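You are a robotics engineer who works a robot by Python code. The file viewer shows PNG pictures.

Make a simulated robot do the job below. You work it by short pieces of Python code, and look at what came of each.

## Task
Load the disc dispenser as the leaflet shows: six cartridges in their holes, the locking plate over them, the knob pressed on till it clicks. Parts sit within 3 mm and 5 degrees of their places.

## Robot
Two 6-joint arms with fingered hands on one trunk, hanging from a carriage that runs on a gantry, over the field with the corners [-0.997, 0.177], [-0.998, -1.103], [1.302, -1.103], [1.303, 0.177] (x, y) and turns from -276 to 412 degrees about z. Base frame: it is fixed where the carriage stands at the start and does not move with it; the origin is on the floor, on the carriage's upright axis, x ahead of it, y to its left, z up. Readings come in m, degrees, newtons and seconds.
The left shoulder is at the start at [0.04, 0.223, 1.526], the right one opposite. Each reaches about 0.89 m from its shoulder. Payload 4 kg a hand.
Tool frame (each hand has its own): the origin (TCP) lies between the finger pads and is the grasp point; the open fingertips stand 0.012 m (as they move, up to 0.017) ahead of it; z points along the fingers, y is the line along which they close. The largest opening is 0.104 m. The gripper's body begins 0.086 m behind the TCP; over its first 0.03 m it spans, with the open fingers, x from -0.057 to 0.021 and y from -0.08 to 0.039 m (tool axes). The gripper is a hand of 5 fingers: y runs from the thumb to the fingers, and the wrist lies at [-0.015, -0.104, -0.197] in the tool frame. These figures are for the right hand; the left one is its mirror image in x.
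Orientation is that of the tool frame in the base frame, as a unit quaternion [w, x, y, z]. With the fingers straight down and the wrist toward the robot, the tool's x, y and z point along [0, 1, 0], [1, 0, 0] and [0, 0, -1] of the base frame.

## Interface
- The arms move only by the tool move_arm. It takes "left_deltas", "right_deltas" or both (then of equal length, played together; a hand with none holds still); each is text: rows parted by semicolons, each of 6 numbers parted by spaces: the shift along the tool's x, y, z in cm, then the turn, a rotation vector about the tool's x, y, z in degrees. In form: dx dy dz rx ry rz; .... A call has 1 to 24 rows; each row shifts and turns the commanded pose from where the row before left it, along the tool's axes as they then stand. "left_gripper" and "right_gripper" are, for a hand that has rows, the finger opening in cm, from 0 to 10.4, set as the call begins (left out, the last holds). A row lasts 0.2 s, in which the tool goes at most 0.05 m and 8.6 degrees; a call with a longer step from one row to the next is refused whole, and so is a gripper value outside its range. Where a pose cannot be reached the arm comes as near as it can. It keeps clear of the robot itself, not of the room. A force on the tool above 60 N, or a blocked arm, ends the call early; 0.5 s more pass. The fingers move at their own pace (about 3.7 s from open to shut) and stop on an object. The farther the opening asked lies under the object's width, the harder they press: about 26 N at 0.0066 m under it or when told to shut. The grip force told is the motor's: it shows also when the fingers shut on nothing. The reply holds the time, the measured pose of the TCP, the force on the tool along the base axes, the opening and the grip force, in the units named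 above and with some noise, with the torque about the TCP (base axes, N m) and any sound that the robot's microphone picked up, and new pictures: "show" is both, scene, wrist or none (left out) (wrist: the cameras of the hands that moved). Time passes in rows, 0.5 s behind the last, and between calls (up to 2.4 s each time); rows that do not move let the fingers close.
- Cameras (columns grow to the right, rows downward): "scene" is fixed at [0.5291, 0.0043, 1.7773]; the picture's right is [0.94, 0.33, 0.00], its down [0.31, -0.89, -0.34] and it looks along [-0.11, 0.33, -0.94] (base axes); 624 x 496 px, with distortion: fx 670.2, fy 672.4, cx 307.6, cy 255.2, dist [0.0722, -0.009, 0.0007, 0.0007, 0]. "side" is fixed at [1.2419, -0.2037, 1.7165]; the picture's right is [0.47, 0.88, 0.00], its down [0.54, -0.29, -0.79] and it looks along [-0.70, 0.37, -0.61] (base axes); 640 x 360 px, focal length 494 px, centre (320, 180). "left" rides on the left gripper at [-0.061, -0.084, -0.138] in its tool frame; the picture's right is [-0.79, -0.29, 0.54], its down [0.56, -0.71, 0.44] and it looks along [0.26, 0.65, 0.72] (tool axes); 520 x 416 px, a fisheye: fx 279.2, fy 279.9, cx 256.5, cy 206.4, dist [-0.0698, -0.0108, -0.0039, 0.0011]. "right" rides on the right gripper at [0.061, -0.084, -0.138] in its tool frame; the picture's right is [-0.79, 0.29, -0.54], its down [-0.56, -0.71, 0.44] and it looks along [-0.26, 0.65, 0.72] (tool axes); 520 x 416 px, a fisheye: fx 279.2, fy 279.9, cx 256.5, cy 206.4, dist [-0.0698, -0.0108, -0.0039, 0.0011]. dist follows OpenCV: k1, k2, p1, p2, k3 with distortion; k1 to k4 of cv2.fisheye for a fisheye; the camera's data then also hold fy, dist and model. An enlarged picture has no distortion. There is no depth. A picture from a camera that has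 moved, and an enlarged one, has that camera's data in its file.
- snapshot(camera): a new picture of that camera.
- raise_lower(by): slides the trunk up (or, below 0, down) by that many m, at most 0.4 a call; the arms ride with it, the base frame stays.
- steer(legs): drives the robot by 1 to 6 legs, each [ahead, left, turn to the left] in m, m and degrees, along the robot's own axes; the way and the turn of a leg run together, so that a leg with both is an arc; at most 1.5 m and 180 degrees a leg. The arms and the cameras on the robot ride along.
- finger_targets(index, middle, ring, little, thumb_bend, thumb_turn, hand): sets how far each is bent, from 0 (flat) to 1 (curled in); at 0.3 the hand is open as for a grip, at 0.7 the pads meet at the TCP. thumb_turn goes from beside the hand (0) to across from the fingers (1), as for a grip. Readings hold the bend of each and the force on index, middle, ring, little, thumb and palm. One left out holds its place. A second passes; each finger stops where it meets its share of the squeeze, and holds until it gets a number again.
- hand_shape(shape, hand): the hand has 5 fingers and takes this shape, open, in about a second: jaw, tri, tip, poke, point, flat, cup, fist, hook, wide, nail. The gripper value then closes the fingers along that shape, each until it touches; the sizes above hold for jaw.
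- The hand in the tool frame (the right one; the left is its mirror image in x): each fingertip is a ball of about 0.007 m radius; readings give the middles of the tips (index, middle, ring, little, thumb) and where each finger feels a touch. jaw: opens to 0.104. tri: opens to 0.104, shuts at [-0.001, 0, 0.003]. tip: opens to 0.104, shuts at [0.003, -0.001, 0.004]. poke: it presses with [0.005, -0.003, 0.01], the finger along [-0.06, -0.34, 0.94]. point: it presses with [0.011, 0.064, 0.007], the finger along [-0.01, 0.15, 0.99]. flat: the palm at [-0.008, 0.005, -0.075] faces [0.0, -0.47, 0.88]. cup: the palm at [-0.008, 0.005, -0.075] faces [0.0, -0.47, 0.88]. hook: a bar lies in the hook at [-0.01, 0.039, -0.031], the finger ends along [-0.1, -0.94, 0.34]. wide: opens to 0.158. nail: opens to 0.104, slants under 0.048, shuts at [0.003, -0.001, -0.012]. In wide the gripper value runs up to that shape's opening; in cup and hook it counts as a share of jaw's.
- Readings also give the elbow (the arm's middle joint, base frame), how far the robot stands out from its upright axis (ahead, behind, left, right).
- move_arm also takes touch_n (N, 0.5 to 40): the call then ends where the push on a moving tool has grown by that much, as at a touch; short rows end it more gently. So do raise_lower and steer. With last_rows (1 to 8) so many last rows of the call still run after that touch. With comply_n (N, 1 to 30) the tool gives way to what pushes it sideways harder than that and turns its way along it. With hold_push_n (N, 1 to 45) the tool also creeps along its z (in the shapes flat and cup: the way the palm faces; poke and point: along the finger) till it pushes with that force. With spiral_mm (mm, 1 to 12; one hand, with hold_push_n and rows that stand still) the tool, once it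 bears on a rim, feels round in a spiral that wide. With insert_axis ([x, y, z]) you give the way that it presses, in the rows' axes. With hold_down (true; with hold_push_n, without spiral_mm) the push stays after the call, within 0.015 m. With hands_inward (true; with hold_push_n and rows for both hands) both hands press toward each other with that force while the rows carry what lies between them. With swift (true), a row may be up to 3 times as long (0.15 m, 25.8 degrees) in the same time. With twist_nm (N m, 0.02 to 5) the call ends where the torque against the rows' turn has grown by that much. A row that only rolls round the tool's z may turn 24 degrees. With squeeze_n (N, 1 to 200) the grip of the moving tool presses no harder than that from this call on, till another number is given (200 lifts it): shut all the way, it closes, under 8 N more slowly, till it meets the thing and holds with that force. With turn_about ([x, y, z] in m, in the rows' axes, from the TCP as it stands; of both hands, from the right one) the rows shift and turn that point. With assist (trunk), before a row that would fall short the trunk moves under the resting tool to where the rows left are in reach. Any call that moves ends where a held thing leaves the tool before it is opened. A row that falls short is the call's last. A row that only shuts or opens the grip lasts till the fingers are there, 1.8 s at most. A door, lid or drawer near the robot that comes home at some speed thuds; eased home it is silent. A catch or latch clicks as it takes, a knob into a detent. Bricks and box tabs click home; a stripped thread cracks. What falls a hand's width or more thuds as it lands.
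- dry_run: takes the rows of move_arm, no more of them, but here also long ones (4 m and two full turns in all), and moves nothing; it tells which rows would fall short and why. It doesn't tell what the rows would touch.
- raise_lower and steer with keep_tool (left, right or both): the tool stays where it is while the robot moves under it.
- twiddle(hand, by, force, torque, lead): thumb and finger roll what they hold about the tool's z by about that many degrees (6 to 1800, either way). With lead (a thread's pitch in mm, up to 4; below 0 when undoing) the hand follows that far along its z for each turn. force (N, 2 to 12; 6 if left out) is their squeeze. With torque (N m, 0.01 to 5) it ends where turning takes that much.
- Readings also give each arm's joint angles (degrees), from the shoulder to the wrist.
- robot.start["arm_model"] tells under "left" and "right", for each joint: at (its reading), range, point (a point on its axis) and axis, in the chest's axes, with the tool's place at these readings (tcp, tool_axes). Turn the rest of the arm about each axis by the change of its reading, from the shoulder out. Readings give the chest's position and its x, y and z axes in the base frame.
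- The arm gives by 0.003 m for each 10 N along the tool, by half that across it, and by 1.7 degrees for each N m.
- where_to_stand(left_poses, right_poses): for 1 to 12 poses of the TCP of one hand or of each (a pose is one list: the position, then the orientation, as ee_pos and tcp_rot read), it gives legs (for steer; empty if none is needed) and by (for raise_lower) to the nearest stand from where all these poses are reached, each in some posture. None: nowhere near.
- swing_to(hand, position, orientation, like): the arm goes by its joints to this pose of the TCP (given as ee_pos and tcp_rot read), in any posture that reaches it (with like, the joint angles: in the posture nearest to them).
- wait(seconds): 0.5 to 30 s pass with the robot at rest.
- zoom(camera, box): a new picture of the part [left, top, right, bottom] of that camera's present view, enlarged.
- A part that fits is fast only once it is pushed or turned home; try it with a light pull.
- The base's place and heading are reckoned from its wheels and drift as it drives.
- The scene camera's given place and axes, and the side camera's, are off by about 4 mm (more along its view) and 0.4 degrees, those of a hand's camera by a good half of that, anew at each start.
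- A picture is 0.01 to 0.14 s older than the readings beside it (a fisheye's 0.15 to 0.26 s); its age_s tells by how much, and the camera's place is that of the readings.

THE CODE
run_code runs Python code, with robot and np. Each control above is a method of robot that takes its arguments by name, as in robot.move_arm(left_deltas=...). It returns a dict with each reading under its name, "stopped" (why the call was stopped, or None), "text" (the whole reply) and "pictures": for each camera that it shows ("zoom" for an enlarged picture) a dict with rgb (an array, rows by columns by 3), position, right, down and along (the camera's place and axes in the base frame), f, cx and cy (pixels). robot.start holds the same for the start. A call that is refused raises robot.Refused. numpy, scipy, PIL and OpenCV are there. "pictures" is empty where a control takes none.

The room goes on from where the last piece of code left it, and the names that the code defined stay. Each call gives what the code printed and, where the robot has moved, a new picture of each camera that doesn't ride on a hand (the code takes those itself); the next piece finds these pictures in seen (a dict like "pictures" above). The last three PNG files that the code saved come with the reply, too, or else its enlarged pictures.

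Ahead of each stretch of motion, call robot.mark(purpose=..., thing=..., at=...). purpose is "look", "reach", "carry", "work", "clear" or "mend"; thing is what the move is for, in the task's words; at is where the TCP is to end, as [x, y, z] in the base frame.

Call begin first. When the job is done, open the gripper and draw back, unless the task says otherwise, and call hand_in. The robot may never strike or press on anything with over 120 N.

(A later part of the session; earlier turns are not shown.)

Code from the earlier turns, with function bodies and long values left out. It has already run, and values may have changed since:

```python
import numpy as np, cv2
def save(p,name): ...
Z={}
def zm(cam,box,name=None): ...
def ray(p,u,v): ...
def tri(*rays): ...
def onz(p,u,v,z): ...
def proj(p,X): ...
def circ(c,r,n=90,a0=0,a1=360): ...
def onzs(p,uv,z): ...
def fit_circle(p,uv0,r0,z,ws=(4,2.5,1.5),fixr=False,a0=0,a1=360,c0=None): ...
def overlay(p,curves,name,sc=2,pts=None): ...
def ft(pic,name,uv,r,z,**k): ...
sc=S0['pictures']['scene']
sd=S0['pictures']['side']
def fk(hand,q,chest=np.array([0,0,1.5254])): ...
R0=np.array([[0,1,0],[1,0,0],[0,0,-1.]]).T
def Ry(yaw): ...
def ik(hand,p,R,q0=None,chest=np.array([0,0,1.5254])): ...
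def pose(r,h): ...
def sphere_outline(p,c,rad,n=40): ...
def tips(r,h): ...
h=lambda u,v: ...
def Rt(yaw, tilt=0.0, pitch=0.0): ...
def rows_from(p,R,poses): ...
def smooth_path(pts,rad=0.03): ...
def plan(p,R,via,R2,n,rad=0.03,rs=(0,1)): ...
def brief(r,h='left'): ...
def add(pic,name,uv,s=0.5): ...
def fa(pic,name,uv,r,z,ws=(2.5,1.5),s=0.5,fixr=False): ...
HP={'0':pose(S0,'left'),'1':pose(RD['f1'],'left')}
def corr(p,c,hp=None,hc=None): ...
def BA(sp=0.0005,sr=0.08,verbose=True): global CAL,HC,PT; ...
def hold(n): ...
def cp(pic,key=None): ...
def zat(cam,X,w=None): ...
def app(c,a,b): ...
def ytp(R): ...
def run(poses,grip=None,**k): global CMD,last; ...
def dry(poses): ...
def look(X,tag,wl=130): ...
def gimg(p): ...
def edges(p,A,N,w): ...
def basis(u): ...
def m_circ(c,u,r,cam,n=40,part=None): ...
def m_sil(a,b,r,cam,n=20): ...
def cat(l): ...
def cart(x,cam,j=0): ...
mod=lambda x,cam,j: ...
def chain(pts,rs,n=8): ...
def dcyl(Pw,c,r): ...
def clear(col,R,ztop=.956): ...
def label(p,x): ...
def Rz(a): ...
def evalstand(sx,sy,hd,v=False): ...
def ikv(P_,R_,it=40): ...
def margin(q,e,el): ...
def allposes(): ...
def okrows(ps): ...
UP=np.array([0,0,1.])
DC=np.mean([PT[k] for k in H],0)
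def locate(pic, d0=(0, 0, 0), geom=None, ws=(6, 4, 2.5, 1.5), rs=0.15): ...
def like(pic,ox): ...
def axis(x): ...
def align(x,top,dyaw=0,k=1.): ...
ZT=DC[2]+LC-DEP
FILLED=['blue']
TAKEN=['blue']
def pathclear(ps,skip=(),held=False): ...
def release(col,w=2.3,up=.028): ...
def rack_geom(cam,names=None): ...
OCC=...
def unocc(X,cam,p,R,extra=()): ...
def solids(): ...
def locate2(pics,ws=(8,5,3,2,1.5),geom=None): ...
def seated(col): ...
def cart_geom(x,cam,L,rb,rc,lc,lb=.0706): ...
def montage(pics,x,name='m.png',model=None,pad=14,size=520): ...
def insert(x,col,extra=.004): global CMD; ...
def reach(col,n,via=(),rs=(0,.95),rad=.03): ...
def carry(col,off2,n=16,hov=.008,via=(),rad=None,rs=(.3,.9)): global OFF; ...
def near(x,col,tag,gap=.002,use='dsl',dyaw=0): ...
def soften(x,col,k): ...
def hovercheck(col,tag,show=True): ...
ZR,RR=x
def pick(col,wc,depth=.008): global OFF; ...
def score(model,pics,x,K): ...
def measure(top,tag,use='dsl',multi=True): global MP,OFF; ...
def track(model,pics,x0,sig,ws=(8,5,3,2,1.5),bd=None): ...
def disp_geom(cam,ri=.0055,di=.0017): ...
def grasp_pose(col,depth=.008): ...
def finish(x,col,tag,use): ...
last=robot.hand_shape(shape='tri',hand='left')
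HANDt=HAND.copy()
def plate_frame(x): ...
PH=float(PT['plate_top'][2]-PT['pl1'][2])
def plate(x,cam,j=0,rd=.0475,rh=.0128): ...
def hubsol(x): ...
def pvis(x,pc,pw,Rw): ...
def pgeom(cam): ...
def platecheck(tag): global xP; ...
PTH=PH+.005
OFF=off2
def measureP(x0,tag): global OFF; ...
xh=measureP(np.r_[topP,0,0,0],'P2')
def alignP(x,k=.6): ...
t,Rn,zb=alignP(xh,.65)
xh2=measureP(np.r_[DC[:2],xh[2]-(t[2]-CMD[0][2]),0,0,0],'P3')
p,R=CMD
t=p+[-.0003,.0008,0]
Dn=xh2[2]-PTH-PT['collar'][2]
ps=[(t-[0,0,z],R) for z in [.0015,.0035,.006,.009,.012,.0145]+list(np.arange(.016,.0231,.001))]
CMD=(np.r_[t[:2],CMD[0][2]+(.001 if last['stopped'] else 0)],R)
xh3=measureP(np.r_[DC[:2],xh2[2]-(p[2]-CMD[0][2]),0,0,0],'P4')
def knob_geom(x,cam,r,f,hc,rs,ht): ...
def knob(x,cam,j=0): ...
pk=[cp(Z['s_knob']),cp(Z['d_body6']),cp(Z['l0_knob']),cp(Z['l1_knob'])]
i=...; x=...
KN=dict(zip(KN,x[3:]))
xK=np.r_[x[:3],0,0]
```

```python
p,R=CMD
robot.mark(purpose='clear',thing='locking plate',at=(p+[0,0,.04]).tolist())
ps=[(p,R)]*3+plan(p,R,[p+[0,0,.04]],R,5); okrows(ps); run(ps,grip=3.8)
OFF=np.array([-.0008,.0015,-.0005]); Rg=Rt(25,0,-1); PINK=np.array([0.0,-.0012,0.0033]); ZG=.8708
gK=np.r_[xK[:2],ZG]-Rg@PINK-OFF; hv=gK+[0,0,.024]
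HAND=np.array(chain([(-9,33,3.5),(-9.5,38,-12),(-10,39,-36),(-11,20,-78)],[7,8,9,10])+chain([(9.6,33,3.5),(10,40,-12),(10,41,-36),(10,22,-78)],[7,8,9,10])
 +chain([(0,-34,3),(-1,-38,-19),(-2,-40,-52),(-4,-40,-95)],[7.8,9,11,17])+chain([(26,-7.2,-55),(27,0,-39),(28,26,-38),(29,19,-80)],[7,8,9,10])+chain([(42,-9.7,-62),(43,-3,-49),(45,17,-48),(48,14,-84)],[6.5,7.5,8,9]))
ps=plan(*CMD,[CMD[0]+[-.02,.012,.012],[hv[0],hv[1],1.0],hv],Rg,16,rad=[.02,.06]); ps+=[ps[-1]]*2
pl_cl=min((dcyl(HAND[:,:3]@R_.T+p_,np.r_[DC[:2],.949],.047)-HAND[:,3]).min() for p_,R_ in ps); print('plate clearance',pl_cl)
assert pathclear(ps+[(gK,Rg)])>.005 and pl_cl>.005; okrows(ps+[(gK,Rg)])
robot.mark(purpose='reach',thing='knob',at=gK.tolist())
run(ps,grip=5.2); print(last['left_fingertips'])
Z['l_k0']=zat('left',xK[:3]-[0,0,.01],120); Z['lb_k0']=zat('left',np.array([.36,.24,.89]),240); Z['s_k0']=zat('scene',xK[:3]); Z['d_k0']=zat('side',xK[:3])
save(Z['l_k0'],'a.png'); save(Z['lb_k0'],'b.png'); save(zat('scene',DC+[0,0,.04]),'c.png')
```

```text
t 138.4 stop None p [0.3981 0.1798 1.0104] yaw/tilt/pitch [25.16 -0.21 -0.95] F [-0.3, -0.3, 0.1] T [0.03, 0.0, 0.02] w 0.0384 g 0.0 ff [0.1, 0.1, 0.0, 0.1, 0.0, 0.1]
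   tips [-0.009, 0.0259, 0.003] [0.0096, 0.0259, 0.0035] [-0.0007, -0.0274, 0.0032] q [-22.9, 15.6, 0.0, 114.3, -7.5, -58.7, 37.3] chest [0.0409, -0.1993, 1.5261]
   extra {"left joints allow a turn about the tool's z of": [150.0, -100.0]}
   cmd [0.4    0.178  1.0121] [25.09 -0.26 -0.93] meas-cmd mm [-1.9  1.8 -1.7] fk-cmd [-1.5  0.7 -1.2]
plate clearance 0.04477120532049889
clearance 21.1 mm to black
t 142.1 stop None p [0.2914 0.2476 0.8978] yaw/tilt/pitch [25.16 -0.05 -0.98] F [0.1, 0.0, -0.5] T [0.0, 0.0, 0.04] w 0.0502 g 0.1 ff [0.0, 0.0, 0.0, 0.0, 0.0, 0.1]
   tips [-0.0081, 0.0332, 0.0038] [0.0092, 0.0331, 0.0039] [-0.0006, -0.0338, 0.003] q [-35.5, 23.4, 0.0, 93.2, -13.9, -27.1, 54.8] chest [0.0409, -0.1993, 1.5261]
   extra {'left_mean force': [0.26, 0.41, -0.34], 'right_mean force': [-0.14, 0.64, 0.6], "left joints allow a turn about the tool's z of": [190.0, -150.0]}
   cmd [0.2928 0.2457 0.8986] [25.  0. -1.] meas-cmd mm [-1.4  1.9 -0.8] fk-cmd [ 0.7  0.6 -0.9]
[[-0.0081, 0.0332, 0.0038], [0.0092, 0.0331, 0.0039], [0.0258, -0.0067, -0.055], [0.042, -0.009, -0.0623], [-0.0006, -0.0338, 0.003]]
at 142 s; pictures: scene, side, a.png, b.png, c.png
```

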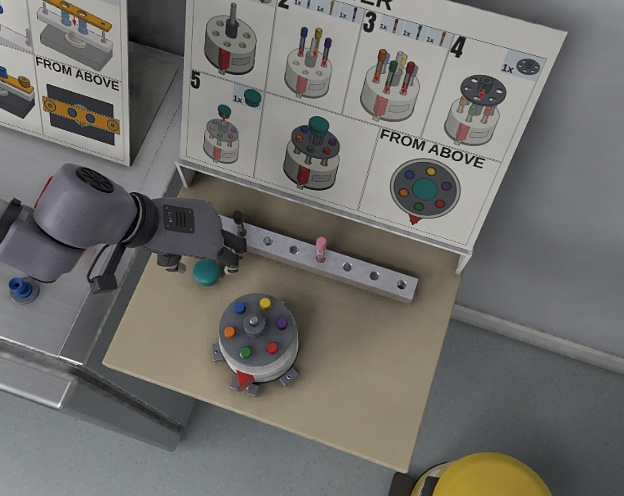

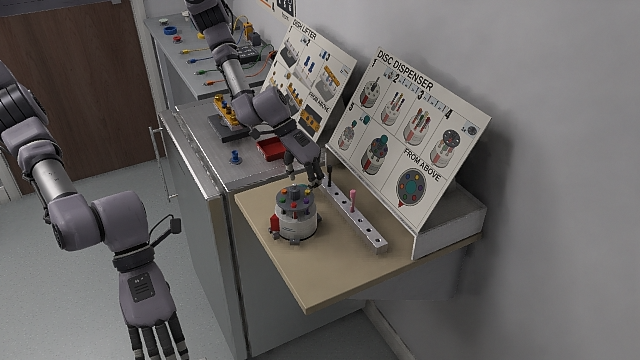

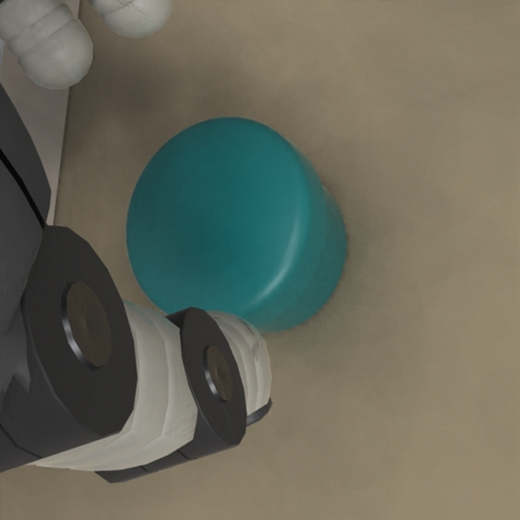

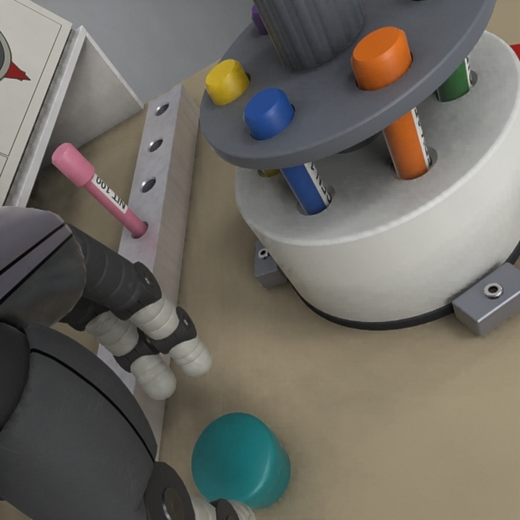

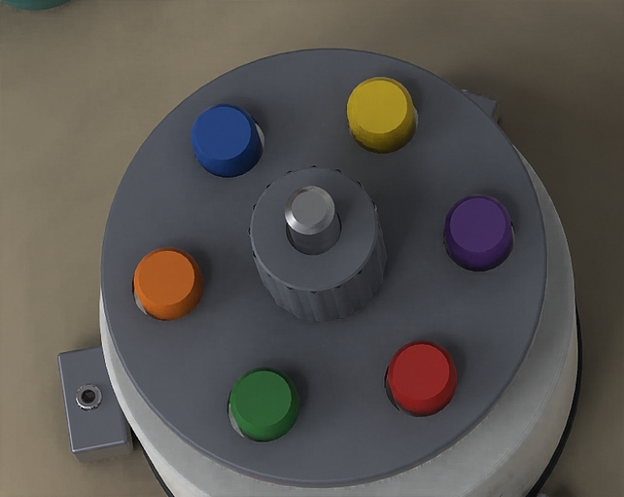

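```python
print('tray corner',tri(ray(sc,108,194),ray(sd,293,150)))
pcs=[cp(zat('scene',DC+[0,0,.04])),cp(zat('side',DC+[0,0,.04]))]
def plate_on(x,cam):
    A,M=plate_frame(x); u=M[:,2]; B=A-u*PH
    return cat([m_circ(A,u,.01296,cam,30),m_circ(B,u,.04627,cam,40,'far')]+[m_circ(B+M@np.array([np.cos(a),np.sin(a),0])*.033,u,.00748,cam,12,'near') for a in np.radians(30+60*np.arange(6))])
xPf,i=track(lambda x,cam,j:plate_on(x,cam),pcs,xh3,[.002]*3+[.03]*3,ws=(3,2,1.5)); print('plate final',xPf[:3],np.degrees(xPf[3:]),i)
OCC=np.r_[HAND,OCC[len(HANDt):]]
def fin_geom(cam,post=True):
    l=[plate_on(xPf,cam)]+[m_circ(np.r_[PT['h_'+k][:2],ZT],UP,.00578,cam,16) for k in FILLED]+([m_circ(PT['post'],UP,.0035,cam,16)] if post else [])
    X,T=cat(l); k=unocc(X,cam,np.array([9,9,9.]),R0,hubsol(xPf))|(X[:,2]>.97)
    return cat([(X[k],T[k]),rack_geom(cam)]+[m_circ(np.r_[PT[k][:2],ZR],UP,RR,cam,16) for k in TAKEN])
def knobcheck(tag):
    a=zat('left',xK[:3]-[0,0,.01],130); b=zat('left',np.array([.36,.24,.89]),240); c=zat('left',DC+[0,0,.04],160)
    qs,pw,Rw=locate2([a,b,c],geom=lambda cam:cat([fin_geom(cam),tuple(v[:40] for v in knob(xK,cam))]))
    s=cp(zat('scene',xK[:3])); montage([s,qs[0]],xK,model=knob,pad=110); print('knob rim centre in tool',Rw.T@(np.r_[xK[:2],ZG]-pw)*1e3); return pw-CMD[0],qs[0]
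w1,q=knobcheck('k0')
x,i=track(lambda x,cam,j:knob_geom(np.r_[x[:3],0,0],cam,*x[3:]),[pk[0],pk[1],q,cp(Z['d_b2'])],np.r_[xK[:3],.0188,.0025,.0091,.016,.025],[.002]*6+[.001,.0003],ws=(4,3,2,1.5)); print(x*1e3,i)
KN=dict(zip(KN,x[3:])); xK=np.r_[x[:3],0,0]; montage([pk[0],cp(Z['d_b2']),q],xK,model=knob,name='k.png')
```

```text
tray corner (array([0.1122, 0.3075, 0.8774]), array([0.0027, 0.0027]))
plate final [0.3988 0.1768 0.9769] [ 0.0247 -0.0408 -1.7503] (0.22, [130, 135], 142)
locate [ 0.17 -1.08  0.3 ] [-0.09  0.04  0.06] (0.19, [35, 231, 207], 369) world-cmd [-1.44  0.63 -0.71] rot-cmd [-0.15  0.03  0.22]
knob rim centre in tool [ 0.5758 -0.6249 27.1014]
[291.01   246.8338 876.0968  18.7939   2.9376   9.1071  15.9145  24.4187] (0.19, [123, 99, 113, 106], 132)
at 142 s; pictures: m.png, k.png
```

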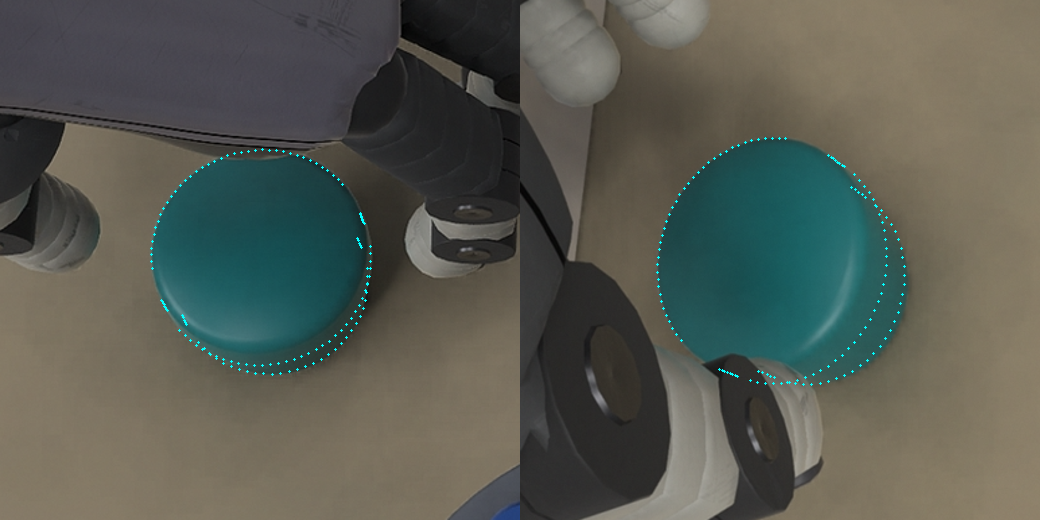

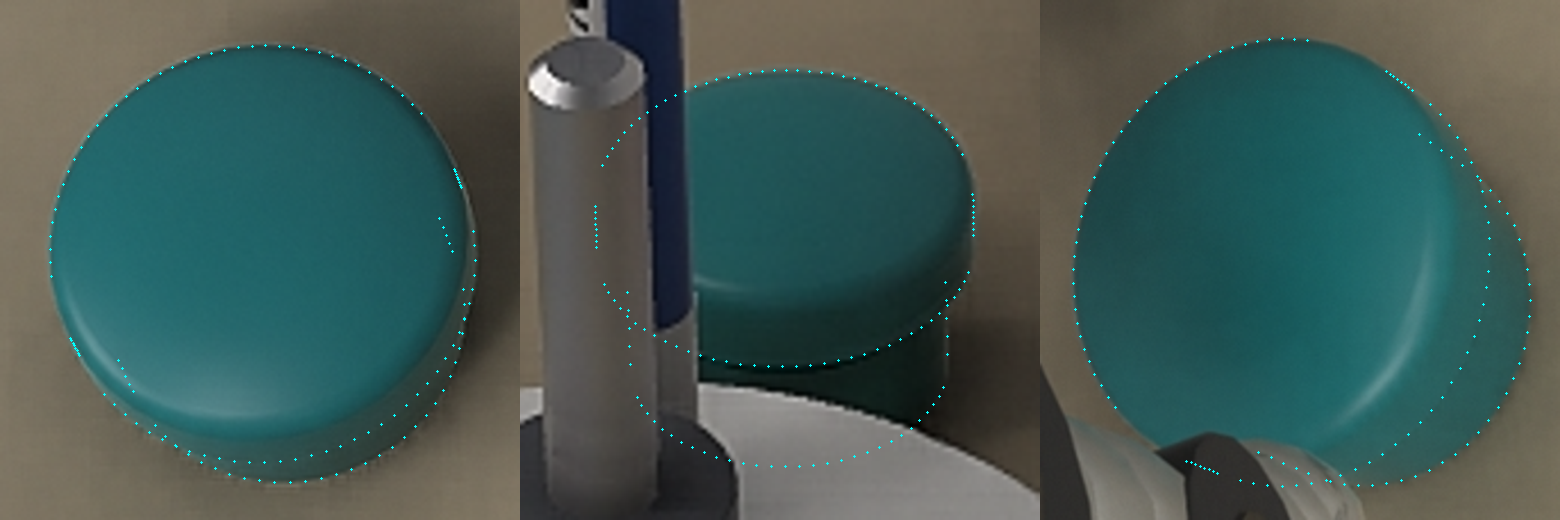

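```python
ZG=.8698; OFF=np.array([-.0011,.001,-.0003])
gK=np.r_[xK[:2],ZG]-Rg@PINK-OFF
ps=plan(*CMD,[gK+[0,0,.012],gK],Rg,4,rad=.008); ps+=[ps[-1]]*2; okrows(ps); run(ps,touch_n=5)
w2,q=knobcheck('k1'); d=OFF-w2; print(d*1e3); assert np.linalg.norm(d)<.004
d[:2]*=0 if np.linalg.norm(d[:2])<.0015 else .5
d[2]*=0 if abs(d[2])<.0008 else .7
OFF=w2.copy()
run([(CMD[0]+d,CMD[1])]*6,grip=0,squeeze_n=20); print(last['left_fingertips'])
w3,q=knobcheck('k2')
```

```text
t 143.8 stop None p [0.2919 0.246  0.8728] yaw/tilt/pitch [25.16 -0.21 -0.95] F [-0.1, -1.3, 0.5] T [0.01, -0.03, 0.01] w 0.0502 g 0.1 ff [0.0, 0.0, 0.0, 0.0, 0.0, 0.0]
   tips [-0.0081, 0.0332, 0.0038] [0.0092, 0.0331, 0.0039] [-0.0006, -0.0338, 0.003] q [-32.7, 21.2, 0.0, 87.0, -15.9, -23.4, 54.5] chest [0.0409, -0.1993, 1.5261]
   extra {'left_mean force': [0.06, -0.3, -0.18], 'right_mean force': [0.12, -0.03, -0.26], "left joints allow a turn about the tool's z of": [180.0, -150.0]}
   cmd [0.2931 0.2463 0.8734] [25.  0. -1.] meas-cmd mm [-1.2 -0.3 -0.6] fk-cmd [ 0.2 -0.3  0.1]
locate [ 0.3   0.12 -0.12] [-0.02  0.05  0.01] (0.22, [24, 206, 193], 358) world-cmd [-1.08 -0.24 -0.81] rot-cmd [-0.23  0.    0.17]
knob rim centre in tool [ 1.1435 -0.6793  2.792 ]
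[-0.0219  1.238   0.514 ]
t 146.2 stop None p [0.2918 0.246  0.8733] yaw/tilt/pitch [25.16 -0.21 -0.95] F [0.1, 0.0, 1.1] T [-0.02, 0.03, -0.02] w 0.0261 g 20.3 ff [10.8, 8.7, 0.0, 0.0, 19.8, 0.0]
   tips [-0.007, 0.0203, 0.0041] [0.01, 0.0207, 0.0032] [0.0013, -0.0235, 0.0029] q [-32.7, 21.2, 0.0, 87.1, -15.8, -23.5, 54.5] chest [0.0409, -0.1993, 1.5261]
   extra {'left_mean force': [-0.05, -0.16, 0.64], 'left_touch': [[-0.006, 0.0169, 0.0051], [0.0089, 0.0176, 0.0037], None, None, [0.0003, -0.0192, 0.0039]], 'right_mean force': [-0.28, 0.02, -0.05], "left joints allow a turn about the tool's z of": [180.0, -150.0]}
   cmd [0.2931 0.2463 0.8734] [25.  0. -1.] meas-cmd mm [-1.3 -0.3 -0.1] fk-cmd [ 0.5 -0.5  0.4]
[[-0.007, 0.0203, 0.0041], [0.01, 0.0207, 0.0032], [0.0271, -0.0056, -0.0644], [0.0433, -0.0073, -0.0697], [0.0013, -0.0235, 0.0029]]
locate [0.18 0.22 0.15] [-0.06  0.01  0.02] (0.22, [3, 197, 200], 356) world-cmd [-1.22 -0.22 -0.07] rot-cmd [-0.27 -0.04  0.18]
knob rim centre in tool [ 1.0696 -0.5761  3.5389]
at 146 s; pictures: scene, side, m.png
```

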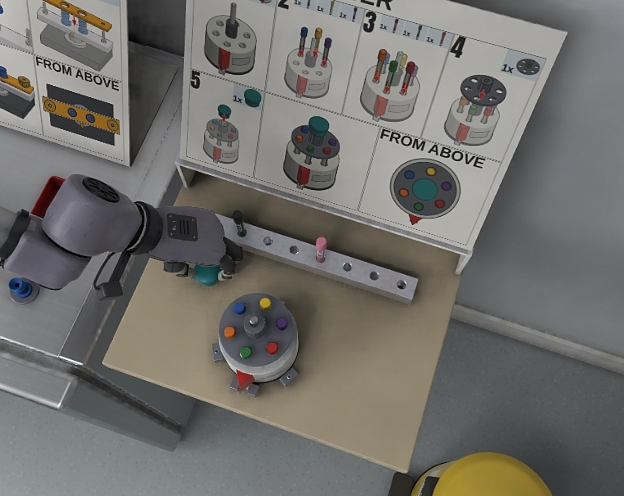

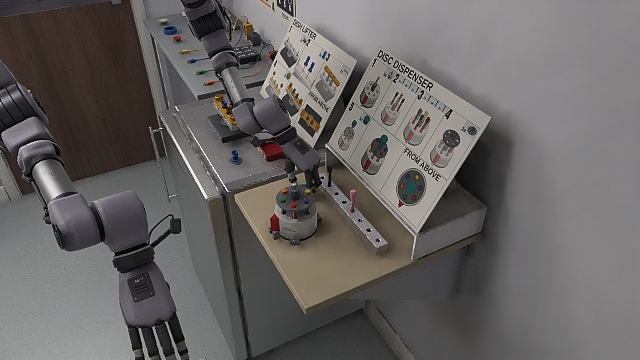

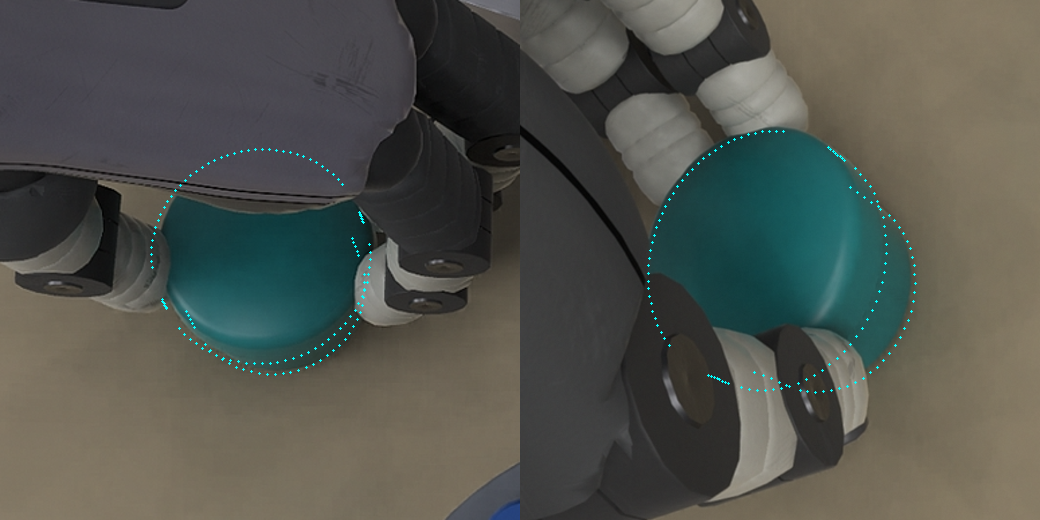

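```python
OFF=w3.copy(); KH=.025
p,R=CMD; topK=PT['post']+[0,0,KH+.006]; off2=np.array([-.0008,.001,-.001]); t=topK+(p+OFF-xK[:3]-[.0005,0,0])-off2; OFF=off2
ps=plan(p,R,[[p[0],p[1],t[2]+.016],t+[0,0,.014],t],R,17,rad=[.075,.025]); ps+=[ps[-1]]*2; assert pathclear(ps)>.005; okrows(ps+[(t-[0,0,.04],R)])
robot.mark(purpose='carry',thing='knob',at=[float(t[0]),float(t[1]),1.0])
run(ps)
def measureK(x0,tag,ws=(14,10,8,5,3,2,1.5)):
    global OFF
    pl=zat('left',x0[:3]-[0,0,.02],140); pb=zat('left',DC+[0,0,.04],190); pd=cp(zat('side',x0[:3]-[0,0,.03])); ps=cp(zat('scene',x0[:3]-[0,0,.03]))
    Z['l_'+tag],Z['lb_'+tag],Z['d_'+tag],Z['s_'+tag]=pl,pb,pd,ps
    def geom(cam):
        X,T=fin_geom(cam,False); k=unocc(X,cam,np.array([9,9,9.]),R0,np.array([np.r_[x0[:3]-[0,0,.012],.022]])); return X[k],T[k]
    qs,pw,Rw=locate2([pl,pb],ws=(10,8,5,3,2,1.5),geom=geom)
    x0=x0.copy(); x0[:3]+=pw-CMD[0]-OFF; OFF=pw-CMD[0]
    pics=[ps,pd,qs[0]]; Tp=np.array(last['left_fingertips'])@Rw.T+pw; ex=np.c_[Tp,[.0085]*5]
    K=[unocc(knob(x0,pc['position'])[0],pc['position'],pw,Rw,ex) for pc in pics]
    for j in (0,2): K[j][56:102]=False
    x,i=track(lambda x,cam,j:tuple(a[K[j]] for a in knob(x[:5]+(np.r_[x[5:],0,0] if j==2 else 0),cam)),pics,np.r_[x0,0,0,0],[.003]*3+[.05]*2+[.0002]*3,ws=ws)
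    print('knob top',x[:3],'tilt',np.degrees(x[3:5]).round(2),'slack',x[5:]*1e3,i,[int(k.sum()) for k in K],'in tool',Rw.T@(x[:3]-pw)*1e3,'\n bottom - post top',((x[:3]+axis(x)*KN['ht']-PT['post'])*1e3).round(2),'gap to hub',(x[2]-KN['ht']-xPf[2])*1e3)
    montage(pics,x[:5],model=knob,pad=45); return x[:5]
xk=measureK(np.r_[topK,0,0],'k3')
```

```text
clearance 20.9 mm to black
t 150.0 stop None p [0.3999 0.178  1.0186] yaw/tilt/pitch [25.16 -0.21 -0.95] F [0.7, 0.2, 0.2] T [0.01, -0.01, 0.0] w 0.026 g 20.0 ff [10.5, 8.9, 0.0, 0.0, 19.3, 0.0]
   tips [-0.007, 0.0203, 0.0041] [0.01, 0.0207, 0.0032] [0.0013, -0.0235, 0.0029] q [-22.4, 15.5, 0.0, 115.5, -7.2, -60.4, 36.9] chest [0.0409, -0.1993, 1.5261]
   extra {'left_mean force': [-0.03, 0.53, -0.12], 'left_touch': [[-0.0061, 0.0171, 0.0044], [0.0087, 0.0178, 0.0031], None, None, [-0.0002, -0.0184, 0.0044]], 'right_mean force': [0.17, -0.32, 0.25], "left joints allow a turn about the tool's z of": [140.0, -100.0]}
   cmd [0.3999 0.1757 1.0204] [25.  0. -1.] meas-cmd mm [ 0.   2.3 -1.8] fk-cmd [ 1.3  0.8 -2. ]
locate [-0.39 -1.01 -0.05] [-0.04  0.04 -0.01] (0.36, [105, 142], 229) world-cmd [-0.44  1.21 -1.91] rot-cmd [-0.25 -0.    0.15]
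knob top [0.4002 0.1792 1.0206] tilt [-0.68  0.82] slack [-0.0687 -0.1769 -0.3437] (0.2, [30, 86, 50], 35) [35, 94, 53] in tool [ 1.7174  1.7385 -2.1512] 
 bottom - post top [1.3  2.11 5.1 ] gap to hub 19.274613334689384
at 150 s; pictures: scene, side, m.png
```

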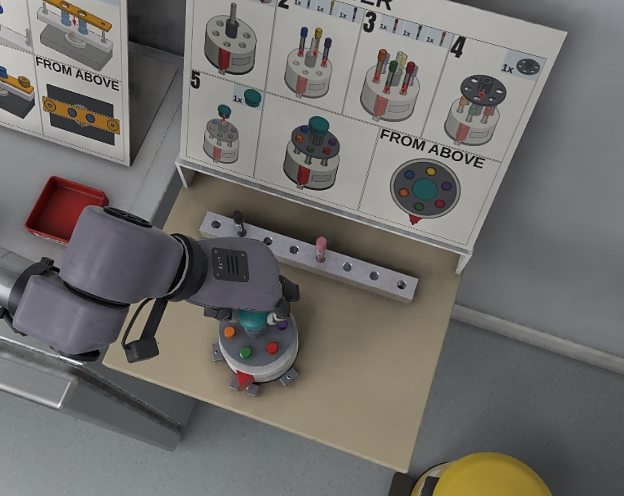

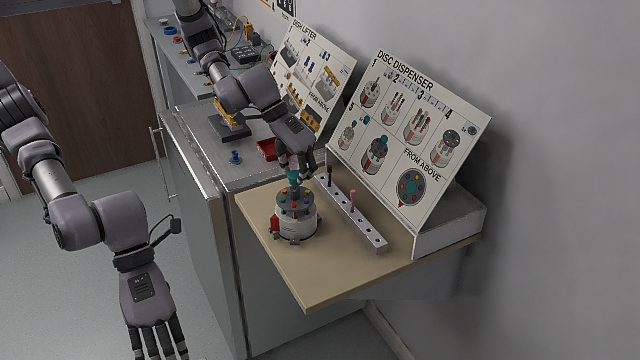

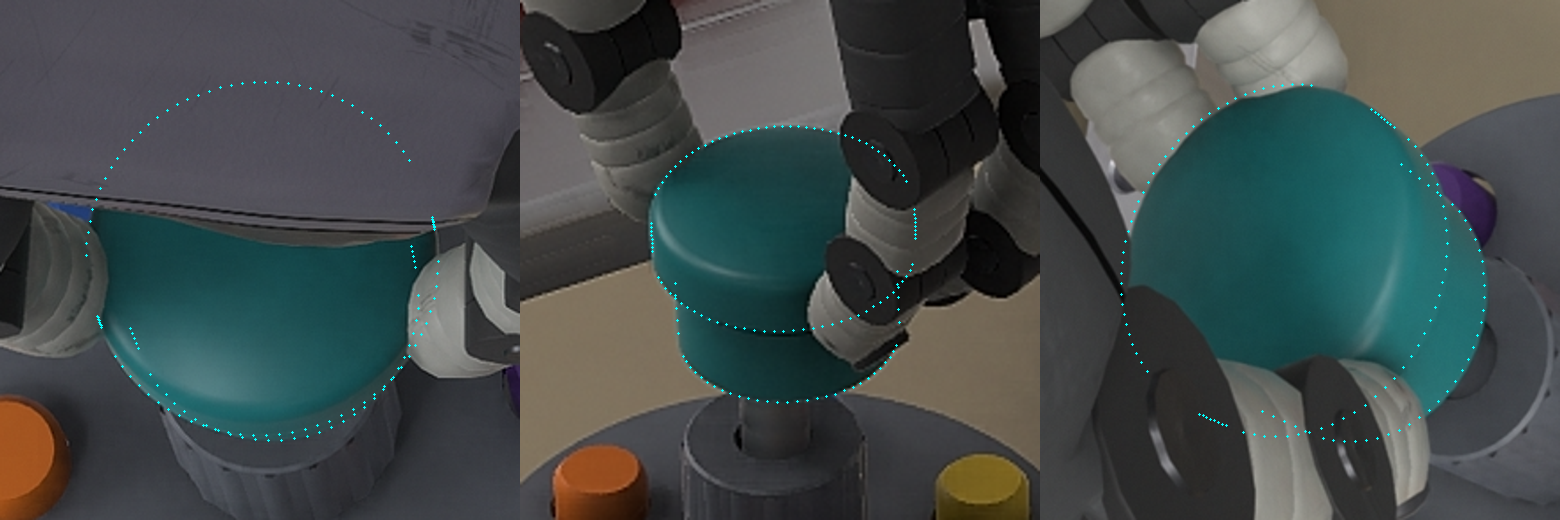

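```python
y=xk.copy(); y[3:5]*=.6; b=xk[:3]+axis(xk)*KN['ht']; y[:2]=DC[:2]+.7*(b[:2]-DC[:2])-axis(y)[:2]*KN['ht']
t,Rn=align(y,np.r_[DC[:2],xk[2]]); zK=t[2]
ps=plan(*CMD,[t-[0,0,.0035]],Rn,2)+[(t-[0,0,z],Rn) for z in np.arange(.005,.0216,.0015)]; okrows(ps)
run(ps,touch_n=6); print(last['text'][-300:])
if last['stopped']: CMD=(np.r_[t[:2],CMD[0][2]+.001],Rn)
xk2=measureK(np.r_[DC[:2],xk[2]-(zK-CMD[0][2]),0,0],'k4')
```

```text
t 153.5 stop stopped in row 14 (left hand): the force on the tool changed by as much as was asked; the commanded pose now lies on the row's line, as far along as the tool got p [0.399  0.1747 1.0004] yaw/tilt/pitch [25.   -0.72 -1.  ] F [-0.3, -0.8, 1.9] T [-0.01, -0.02, -0.01] w 0.026 g 20.2 ff [11.0, 8.8, 0.0, 0.1, 19.9, 0.1]
   tips [-0.007, 0.0203, 0.0041] [0.0098, 0.0211, 0.0032] [-0.0009, -0.0227, 0.0026] q [-22.5, 14.5, 0.0, 112.5, -7.8, -57.0, 37.0] chest [0.0409, -0.1994, 1.5261]
   extra {'left_touch': [[-0.0059, 0.017, 0.005], [0.0083, 0.0171, 0.0036], None, None, [0.0002, -0.0196, 0.004]], "left joints allow a turn about the tool's z of": [150.0, -100.0], 'heard': 'snap', 'stopped in row 14 (left hand)': "the force on the tool changed by as much as was asked; the commanded pose now lies on the row's line, as far along as the tool got"}
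   cmd [0.3988 0.1744 0.9989] [25.   -0.62 -1.16] meas-cmd mm [0.2 0.3 1.5] fk-cmd [1.3 0.4 2.3]
   CMD reset to measured
, 0.441, 0.291]
chest position: [0.0409, -0.1994, 1.5261]
chest axes: [[1.0, 0.004, 0.0], [-0.004, 1.0, 0.0], [0.0, 0.0, 1.0]]
heard: snap
stopped in row 14 (left hand): the force on the tool changed by as much as was asked; the commanded pose now lies on the row's line, as far along as the tool got
locate [ 0.73 -0.82  0.35] [0.01 0.01 0.03] (0.31, [82, 103], 197) world-cmd [ 0.88 -0.47 -0.64] rot-cmd [-0.15  0.11  0.03]
knob top [0.3987 0.1775 1.003 ] tilt [-0.21 -0.31] slack [ 0.0234  0.0149 -0.1996] (0.22, [26, 85, 47], 33) [33, 91, 49] in tool [ 3.5728  0.6445 -2.2533] 
 bottom - post top [ -0.05  -0.09 -12.54] gap to hub 1.6380519463364829
at 153 s; pictures: scene, side, m.png
```

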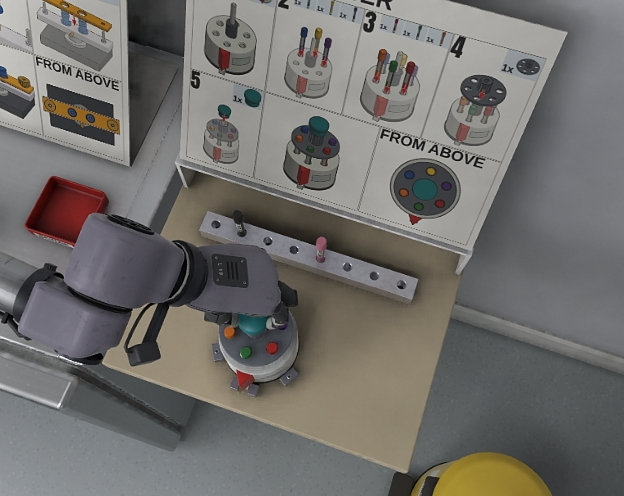

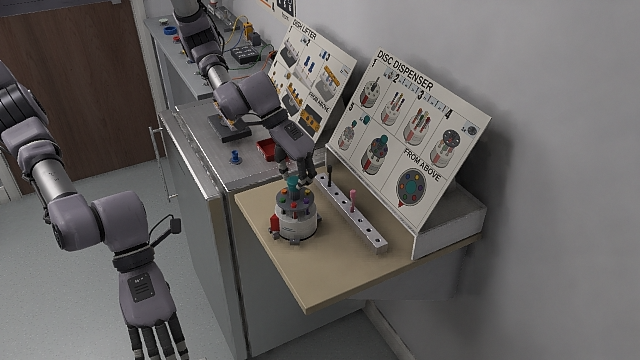

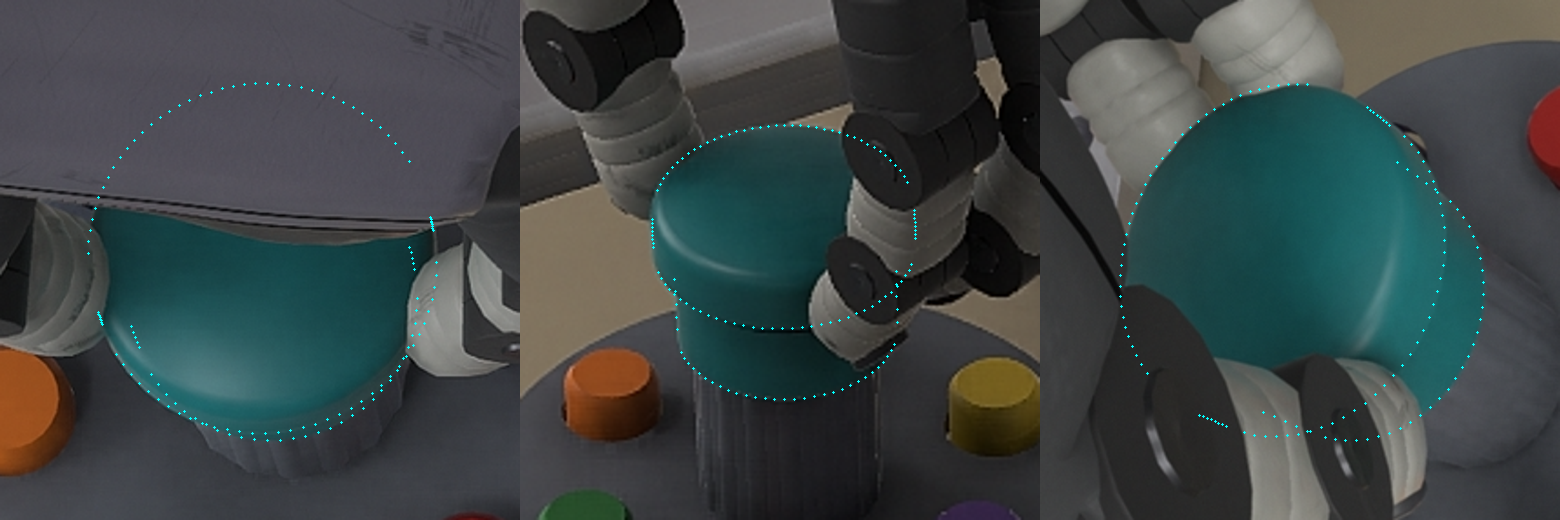

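```python
p,R=CMD
robot.mark(purpose='work',thing='knob',at=p.tolist())
run([(p-[0,0,z],R) for z in np.arange(.001,.0071,.001)],touch_n=12); print('heard',last.get('heard'))
CMD=(np.r_[p[:2],CMD[0][2]],R)
xk3=measureK(xk2,'k5',ws=(6,4,3,2,1.5))
print(robot.dry_run(left_deltas='0 0 0 0 0 0')['text'],tips(last,'left'))
```

```text
t 155.6 stop stopped in row 7 (left hand): the force on the tool changed by as much as was asked; the commanded pose now lies on the row's line, as far along as the tool got p [0.3989 0.1747 1.0004] yaw/tilt/pitch [24.9  -0.79 -1.32] F [0.8, -0.5, 1.1] T [-0.03, -0.03, -0.02] w 0.026 g 19.6 ff [11.5, 9.2, 0.0, 0.0, 19.5, 0.1]
   tips [-0.007, 0.0203, 0.0041] [0.0098, 0.0211, 0.0032] [-0.0009, -0.0227, 0.0026] q [-22.8, 14.5, 0.0, 112.5, -7.9, -56.4, 37.2] chest [0.0411, -0.1993, 1.526]
   extra {'left_touch': [[-0.0055, 0.017, 0.0052], [0.0092, 0.0172, 0.004], None, None, [-0.0001, -0.0191, 0.0037]], "left joints allow a turn about the tool's z of": [150.0, -100.0], 'stopped in row 7 (left hand)': "the force on the tool changed by as much as was asked; the commanded pose now lies on the row's line, as far along as the tool got"}
   cmd [0.3988 0.1744 0.9944] [25.   -0.62 -1.16] meas-cmd mm [0.1 0.3 6. ] fk-cmd [0.9 0.1 6.2]
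   CMD reset to measured
heard None
locate [ 0.72 -0.99 -0.19] [-0.01  0.01  0.09] (0.3, [80, 101], 194) world-cmd [ 0.68 -0.64 -0.22] rot-cmd [-0.1  -0.21 -0.01]
knob top [0.3986 0.1775 1.0029] tilt [ 0.08 -0.2 ] slack [ 0.006  -0.0468 -0.1322] (0.2, [24, 82, 43], 30) [30, 84, 46] in tool [ 3.6715  0.8496 -2.7892] 
 bottom - post top [ -0.    -0.04 -12.58] gap to hub 1.5975702320812912
every row is in reach
left fingertips at the last pose, as now bent (base frame): [[0.419, 0.179, 0.996], [0.413, 0.194, 0.997], [0.38, 0.199, 1.065], [0.371, 0.212, 1.07], [0.377, 0.167, 0.996]] [[0.4204 0.1769 0.9969]
 [0.414  0.1925 0.9976]
 [0.381  0.197  1.0656]
 [0.3716 0.2105 1.0708]
 [0.3788 0.1643 0.9973]]
at 156 s; pictures: scene, side, m.png
```

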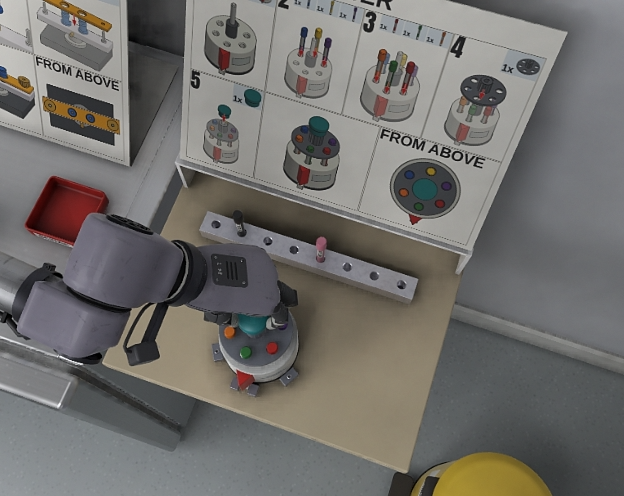

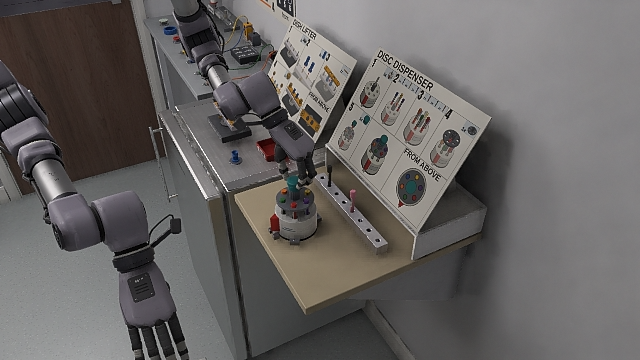

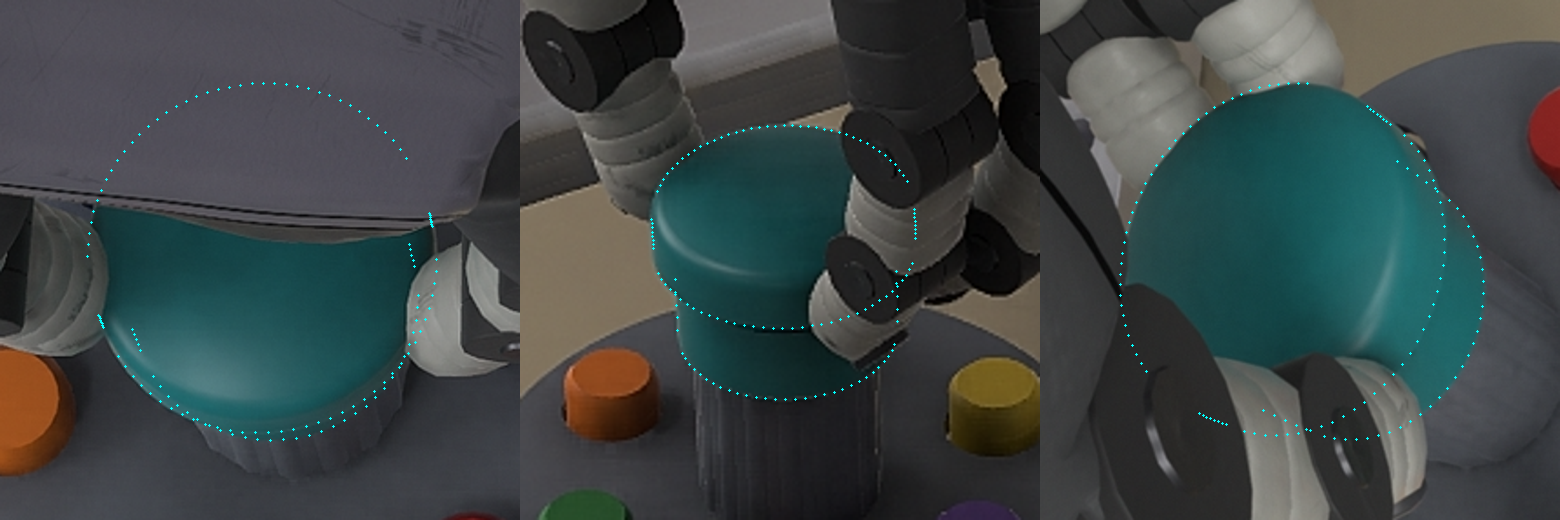

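```python
p,R=CMD; pK=p.copy()
run([(p+[0,0,z],R) for z in np.arange(.0006,.0037,.0006)]+[(p+[0,0,.0036],R)]*2,touch_n=3.5); print('heard',last.get('heard'))
CMD=(np.r_[p[:2],CMD[0][2]],R)
xk4=measureK(xk3,'k6',ws=(8,6,4,3,2,1.5))
x,i=track(lambda x,cam,j:plate_on(np.r_[xPf[:2],x[0],xPf[3:]],cam),[Z['d_k6']],[xPf[2]],[.003],ws=(6,4,2,1.5)); print('plate dz',(x[0]-xPf[2])*1e3,'knob dz',(xk4[2]-xk3[2])*1e3)
```

```text
t 157.3 stop None p [0.3982 0.1759 1.001 ] yaw/tilt/pitch [24.9  -0.79 -1.32] F [1.9, -0.2, -2.8] T [0.01, -0.05, 0.02] w 0.0263 g 19.6 ff [11.3, 8.7, 0.0, 0.0, 18.2, 0.0]
   tips [-0.007, 0.0203, 0.0041] [0.0107, 0.0206, 0.0038] [-0.0009, -0.0227, 0.0026] q [-22.9, 14.8, 0.0, 112.7, -7.8, -56.5, 37.4] chest [0.0404, -0.2006, 1.5255]
   extra {'left_mean force': [1.09, -0.19, -2.98], 'left_touch': [[-0.0067, 0.0168, 0.0046], [0.0097, 0.0174, 0.0041], None, None, [0.0004, -0.017, 0.0034]], 'right_mean force': [-0.11, 0.01, 0.01], "left joints allow a turn about the tool's z of": [150.0, -100.0]}
   cmd [0.3988 0.1744 1.004 ] [25.   -0.62 -1.16] meas-cmd mm [-0.6  1.5 -3. ] fk-cmd [ 0.   0.  -2.6]
heard None
locate [ 1.69 -2.06  1.16] [0.03 0.06 0.13] (0.52, [86, 104], 198) world-cmd [ 0.76 -0.37 -1.86] rot-cmd [-0.06 -0.15  0.03]
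knob top [0.398  0.1778 1.0035] tilt [-0.12 -0.35] slack [ 0.3071 -0.4181 -0.1603] (0.23, [22, 77, 45], 29) [29, 83, 48] in tool [ 4.015   0.2206 -1.3767] 
 bottom - post top [ -0.69   0.21 -12.04] gap to hub 2.132197071080255
plate dz 0.7374580622911964 knob dz 0.5346268389989639
at 157 s; pictures: scene, side, m.png
```

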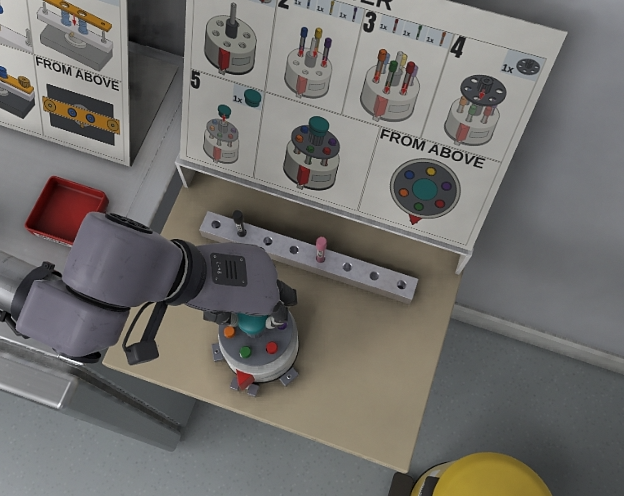

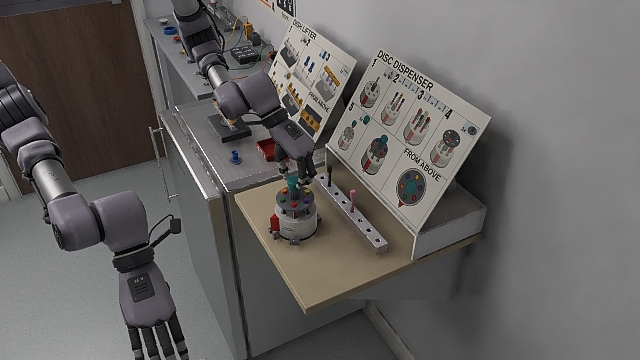

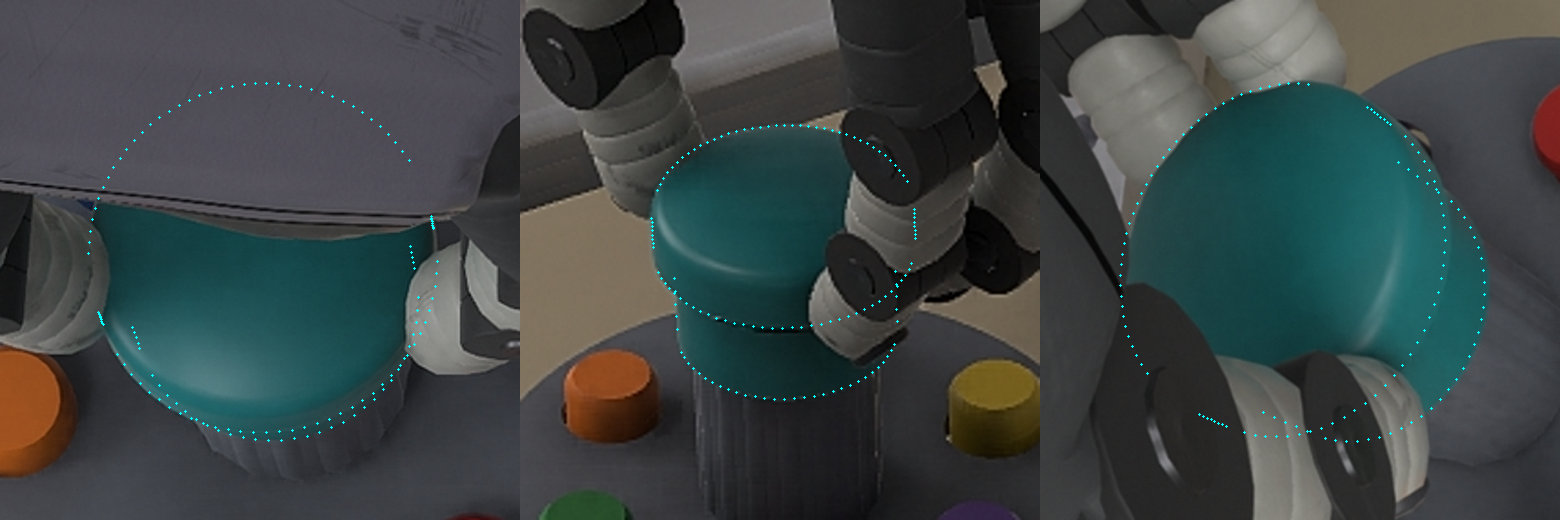

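```python
p,R=CMD
run([(p-[0,0,.002],R),(p-[0,0,.0036],R)])
p,R=CMD; end=p+[-.07,-.03,.11]
robot.mark(purpose='clear',thing='knob',at=end.tolist())
ps=[(p,R)]*5+plan(p,R,[p+[0,0,.06],end],Rt(20),12,rad=.04,rs=(.3,1)); okrows(ps)
run(ps,grip=8.0,squeeze_n=200); print('heard',last.get('heard'))
pcs=[cp(zat('scene',DC+[0,0,.03],130)),cp(zat('side',DC+[0,0,.015],150))]
x1,i=track(lambda x,cam,j:tuple(a[30:] for a in plate_on(x,cam)),pcs,xPf,[.002]*3+[.03]*3,ws=(3,2,1.5)); print('plate',x1[:3],np.degrees(x1[3:]),i)
x2,i=track(knob,pcs,xk3,[.002]*3+[.03]*2,ws=(4,3,2,1.5)); print('knob',x2[:3],np.degrees(x2[3:]),i)
for c in FILLED:
    x3,i=track(lambda x,cam,j:m_circ(x,UP,.00578,cam,30),pcs[:1] if c=='blue' else pcs,np.r_[PT['h_'+c][:2],ZT],[.002,.002,.0002 if c=='blue' else .002],ws=(3,2,1.5)); print(c,((x3-np.r_[PT['h_'+c][:2],ZT])*1e3).round(1),i)
save(pcs[0],'a.png'); save(pcs[1],'b.png'); save(zat('left',DC+[0,0,.03],130),'c.png')
```

```text
t 157.9 stop None p [0.3982 0.1764 1.0014] yaw/tilt/pitch [24.9  -0.82 -1.48] F [1.8, -2.0, 1.3] T [-0.01, -0.01, 0.0] w 0.0263 g 20.1 ff [11.7, 9.0, 0.0, 0.0, 19.3, 0.0]
   tips [-0.007, 0.0203, 0.0041] [0.0107, 0.0206, 0.0038] [-0.0009, -0.0227, 0.0026] q [-22.9, 14.6, 0.0, 112.5, -7.9, -56.3, 37.3] chest [0.0405, -0.2006, 1.5256]
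   extra {'left_touch': [[-0.0062, 0.0168, 0.0041], [0.0089, 0.017, 0.0041], None, None, [-0.0003, -0.0181, 0.0039]], "left joints allow a turn about the tool's z of": [150.0, -100.0]}
   cmd [0.3988 0.1744 1.0004] [25.   -0.62 -1.16] meas-cmd mm [-0.6  2.   1. ] fk-cmd [-0.2 -0.7 -0.3]
t 163.2 stop None p [0.3278 0.1474 1.1106] yaw/tilt/pitch [20.36 -0.09 -0.07] F [0.3, 0.3, 0.1] T [0.01, 0.01, 0.0] w 0.08 g 0.1 ff [0.0, 0.1, 0.0, 0.0, 0.0, 0.0]
   tips [-0.0099, 0.0453, 0.0032] [0.0106, 0.047, 0.0038] [0.0003, -0.0475, 0.0031] q [-35.9, 19.9, 0.0, 140.7, -5.2, -72.2, 36.8] chest [0.0403, -0.2003, 1.5255]
   extra {"left joints allow a turn about the tool's z of": [20.0, -80.0]}
   cmd [0.3288 0.1444 1.1104] [20.  0.  0.] meas-cmd mm [-1.   3.   0.2] fk-cmd [-0.3 -0.7 -0.2]
heard None
plate [0.3986 0.1769 0.977 ] [ 0.131   0.0015 -1.7717] (0.2, [93, 95], 112)
knob [0.3985 0.1772 1.0032] [0.2008 0.2492] (0.21, [114, 128], 132)
blue [ 0.1  0.3 -0. ] (0.17, [19], 30)
yellow [-0.5  0.3 -0.9] (0.21, [17, 28], 30)
purple [ 0.3 -0.9  0. ] (0.1, [30, 30], 30)
red [-0.1 -0.9  0. ] (0.1, [30, 29], 30)
green [-0.4 -0.3 -0.1] (0.09, [30, 30], 30)
orange [ 0.2  0.4 -0.1] (0.08, [25, 30], 30)
at 163 s; pictures: scene, side, a.png, b.png, c.png
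```

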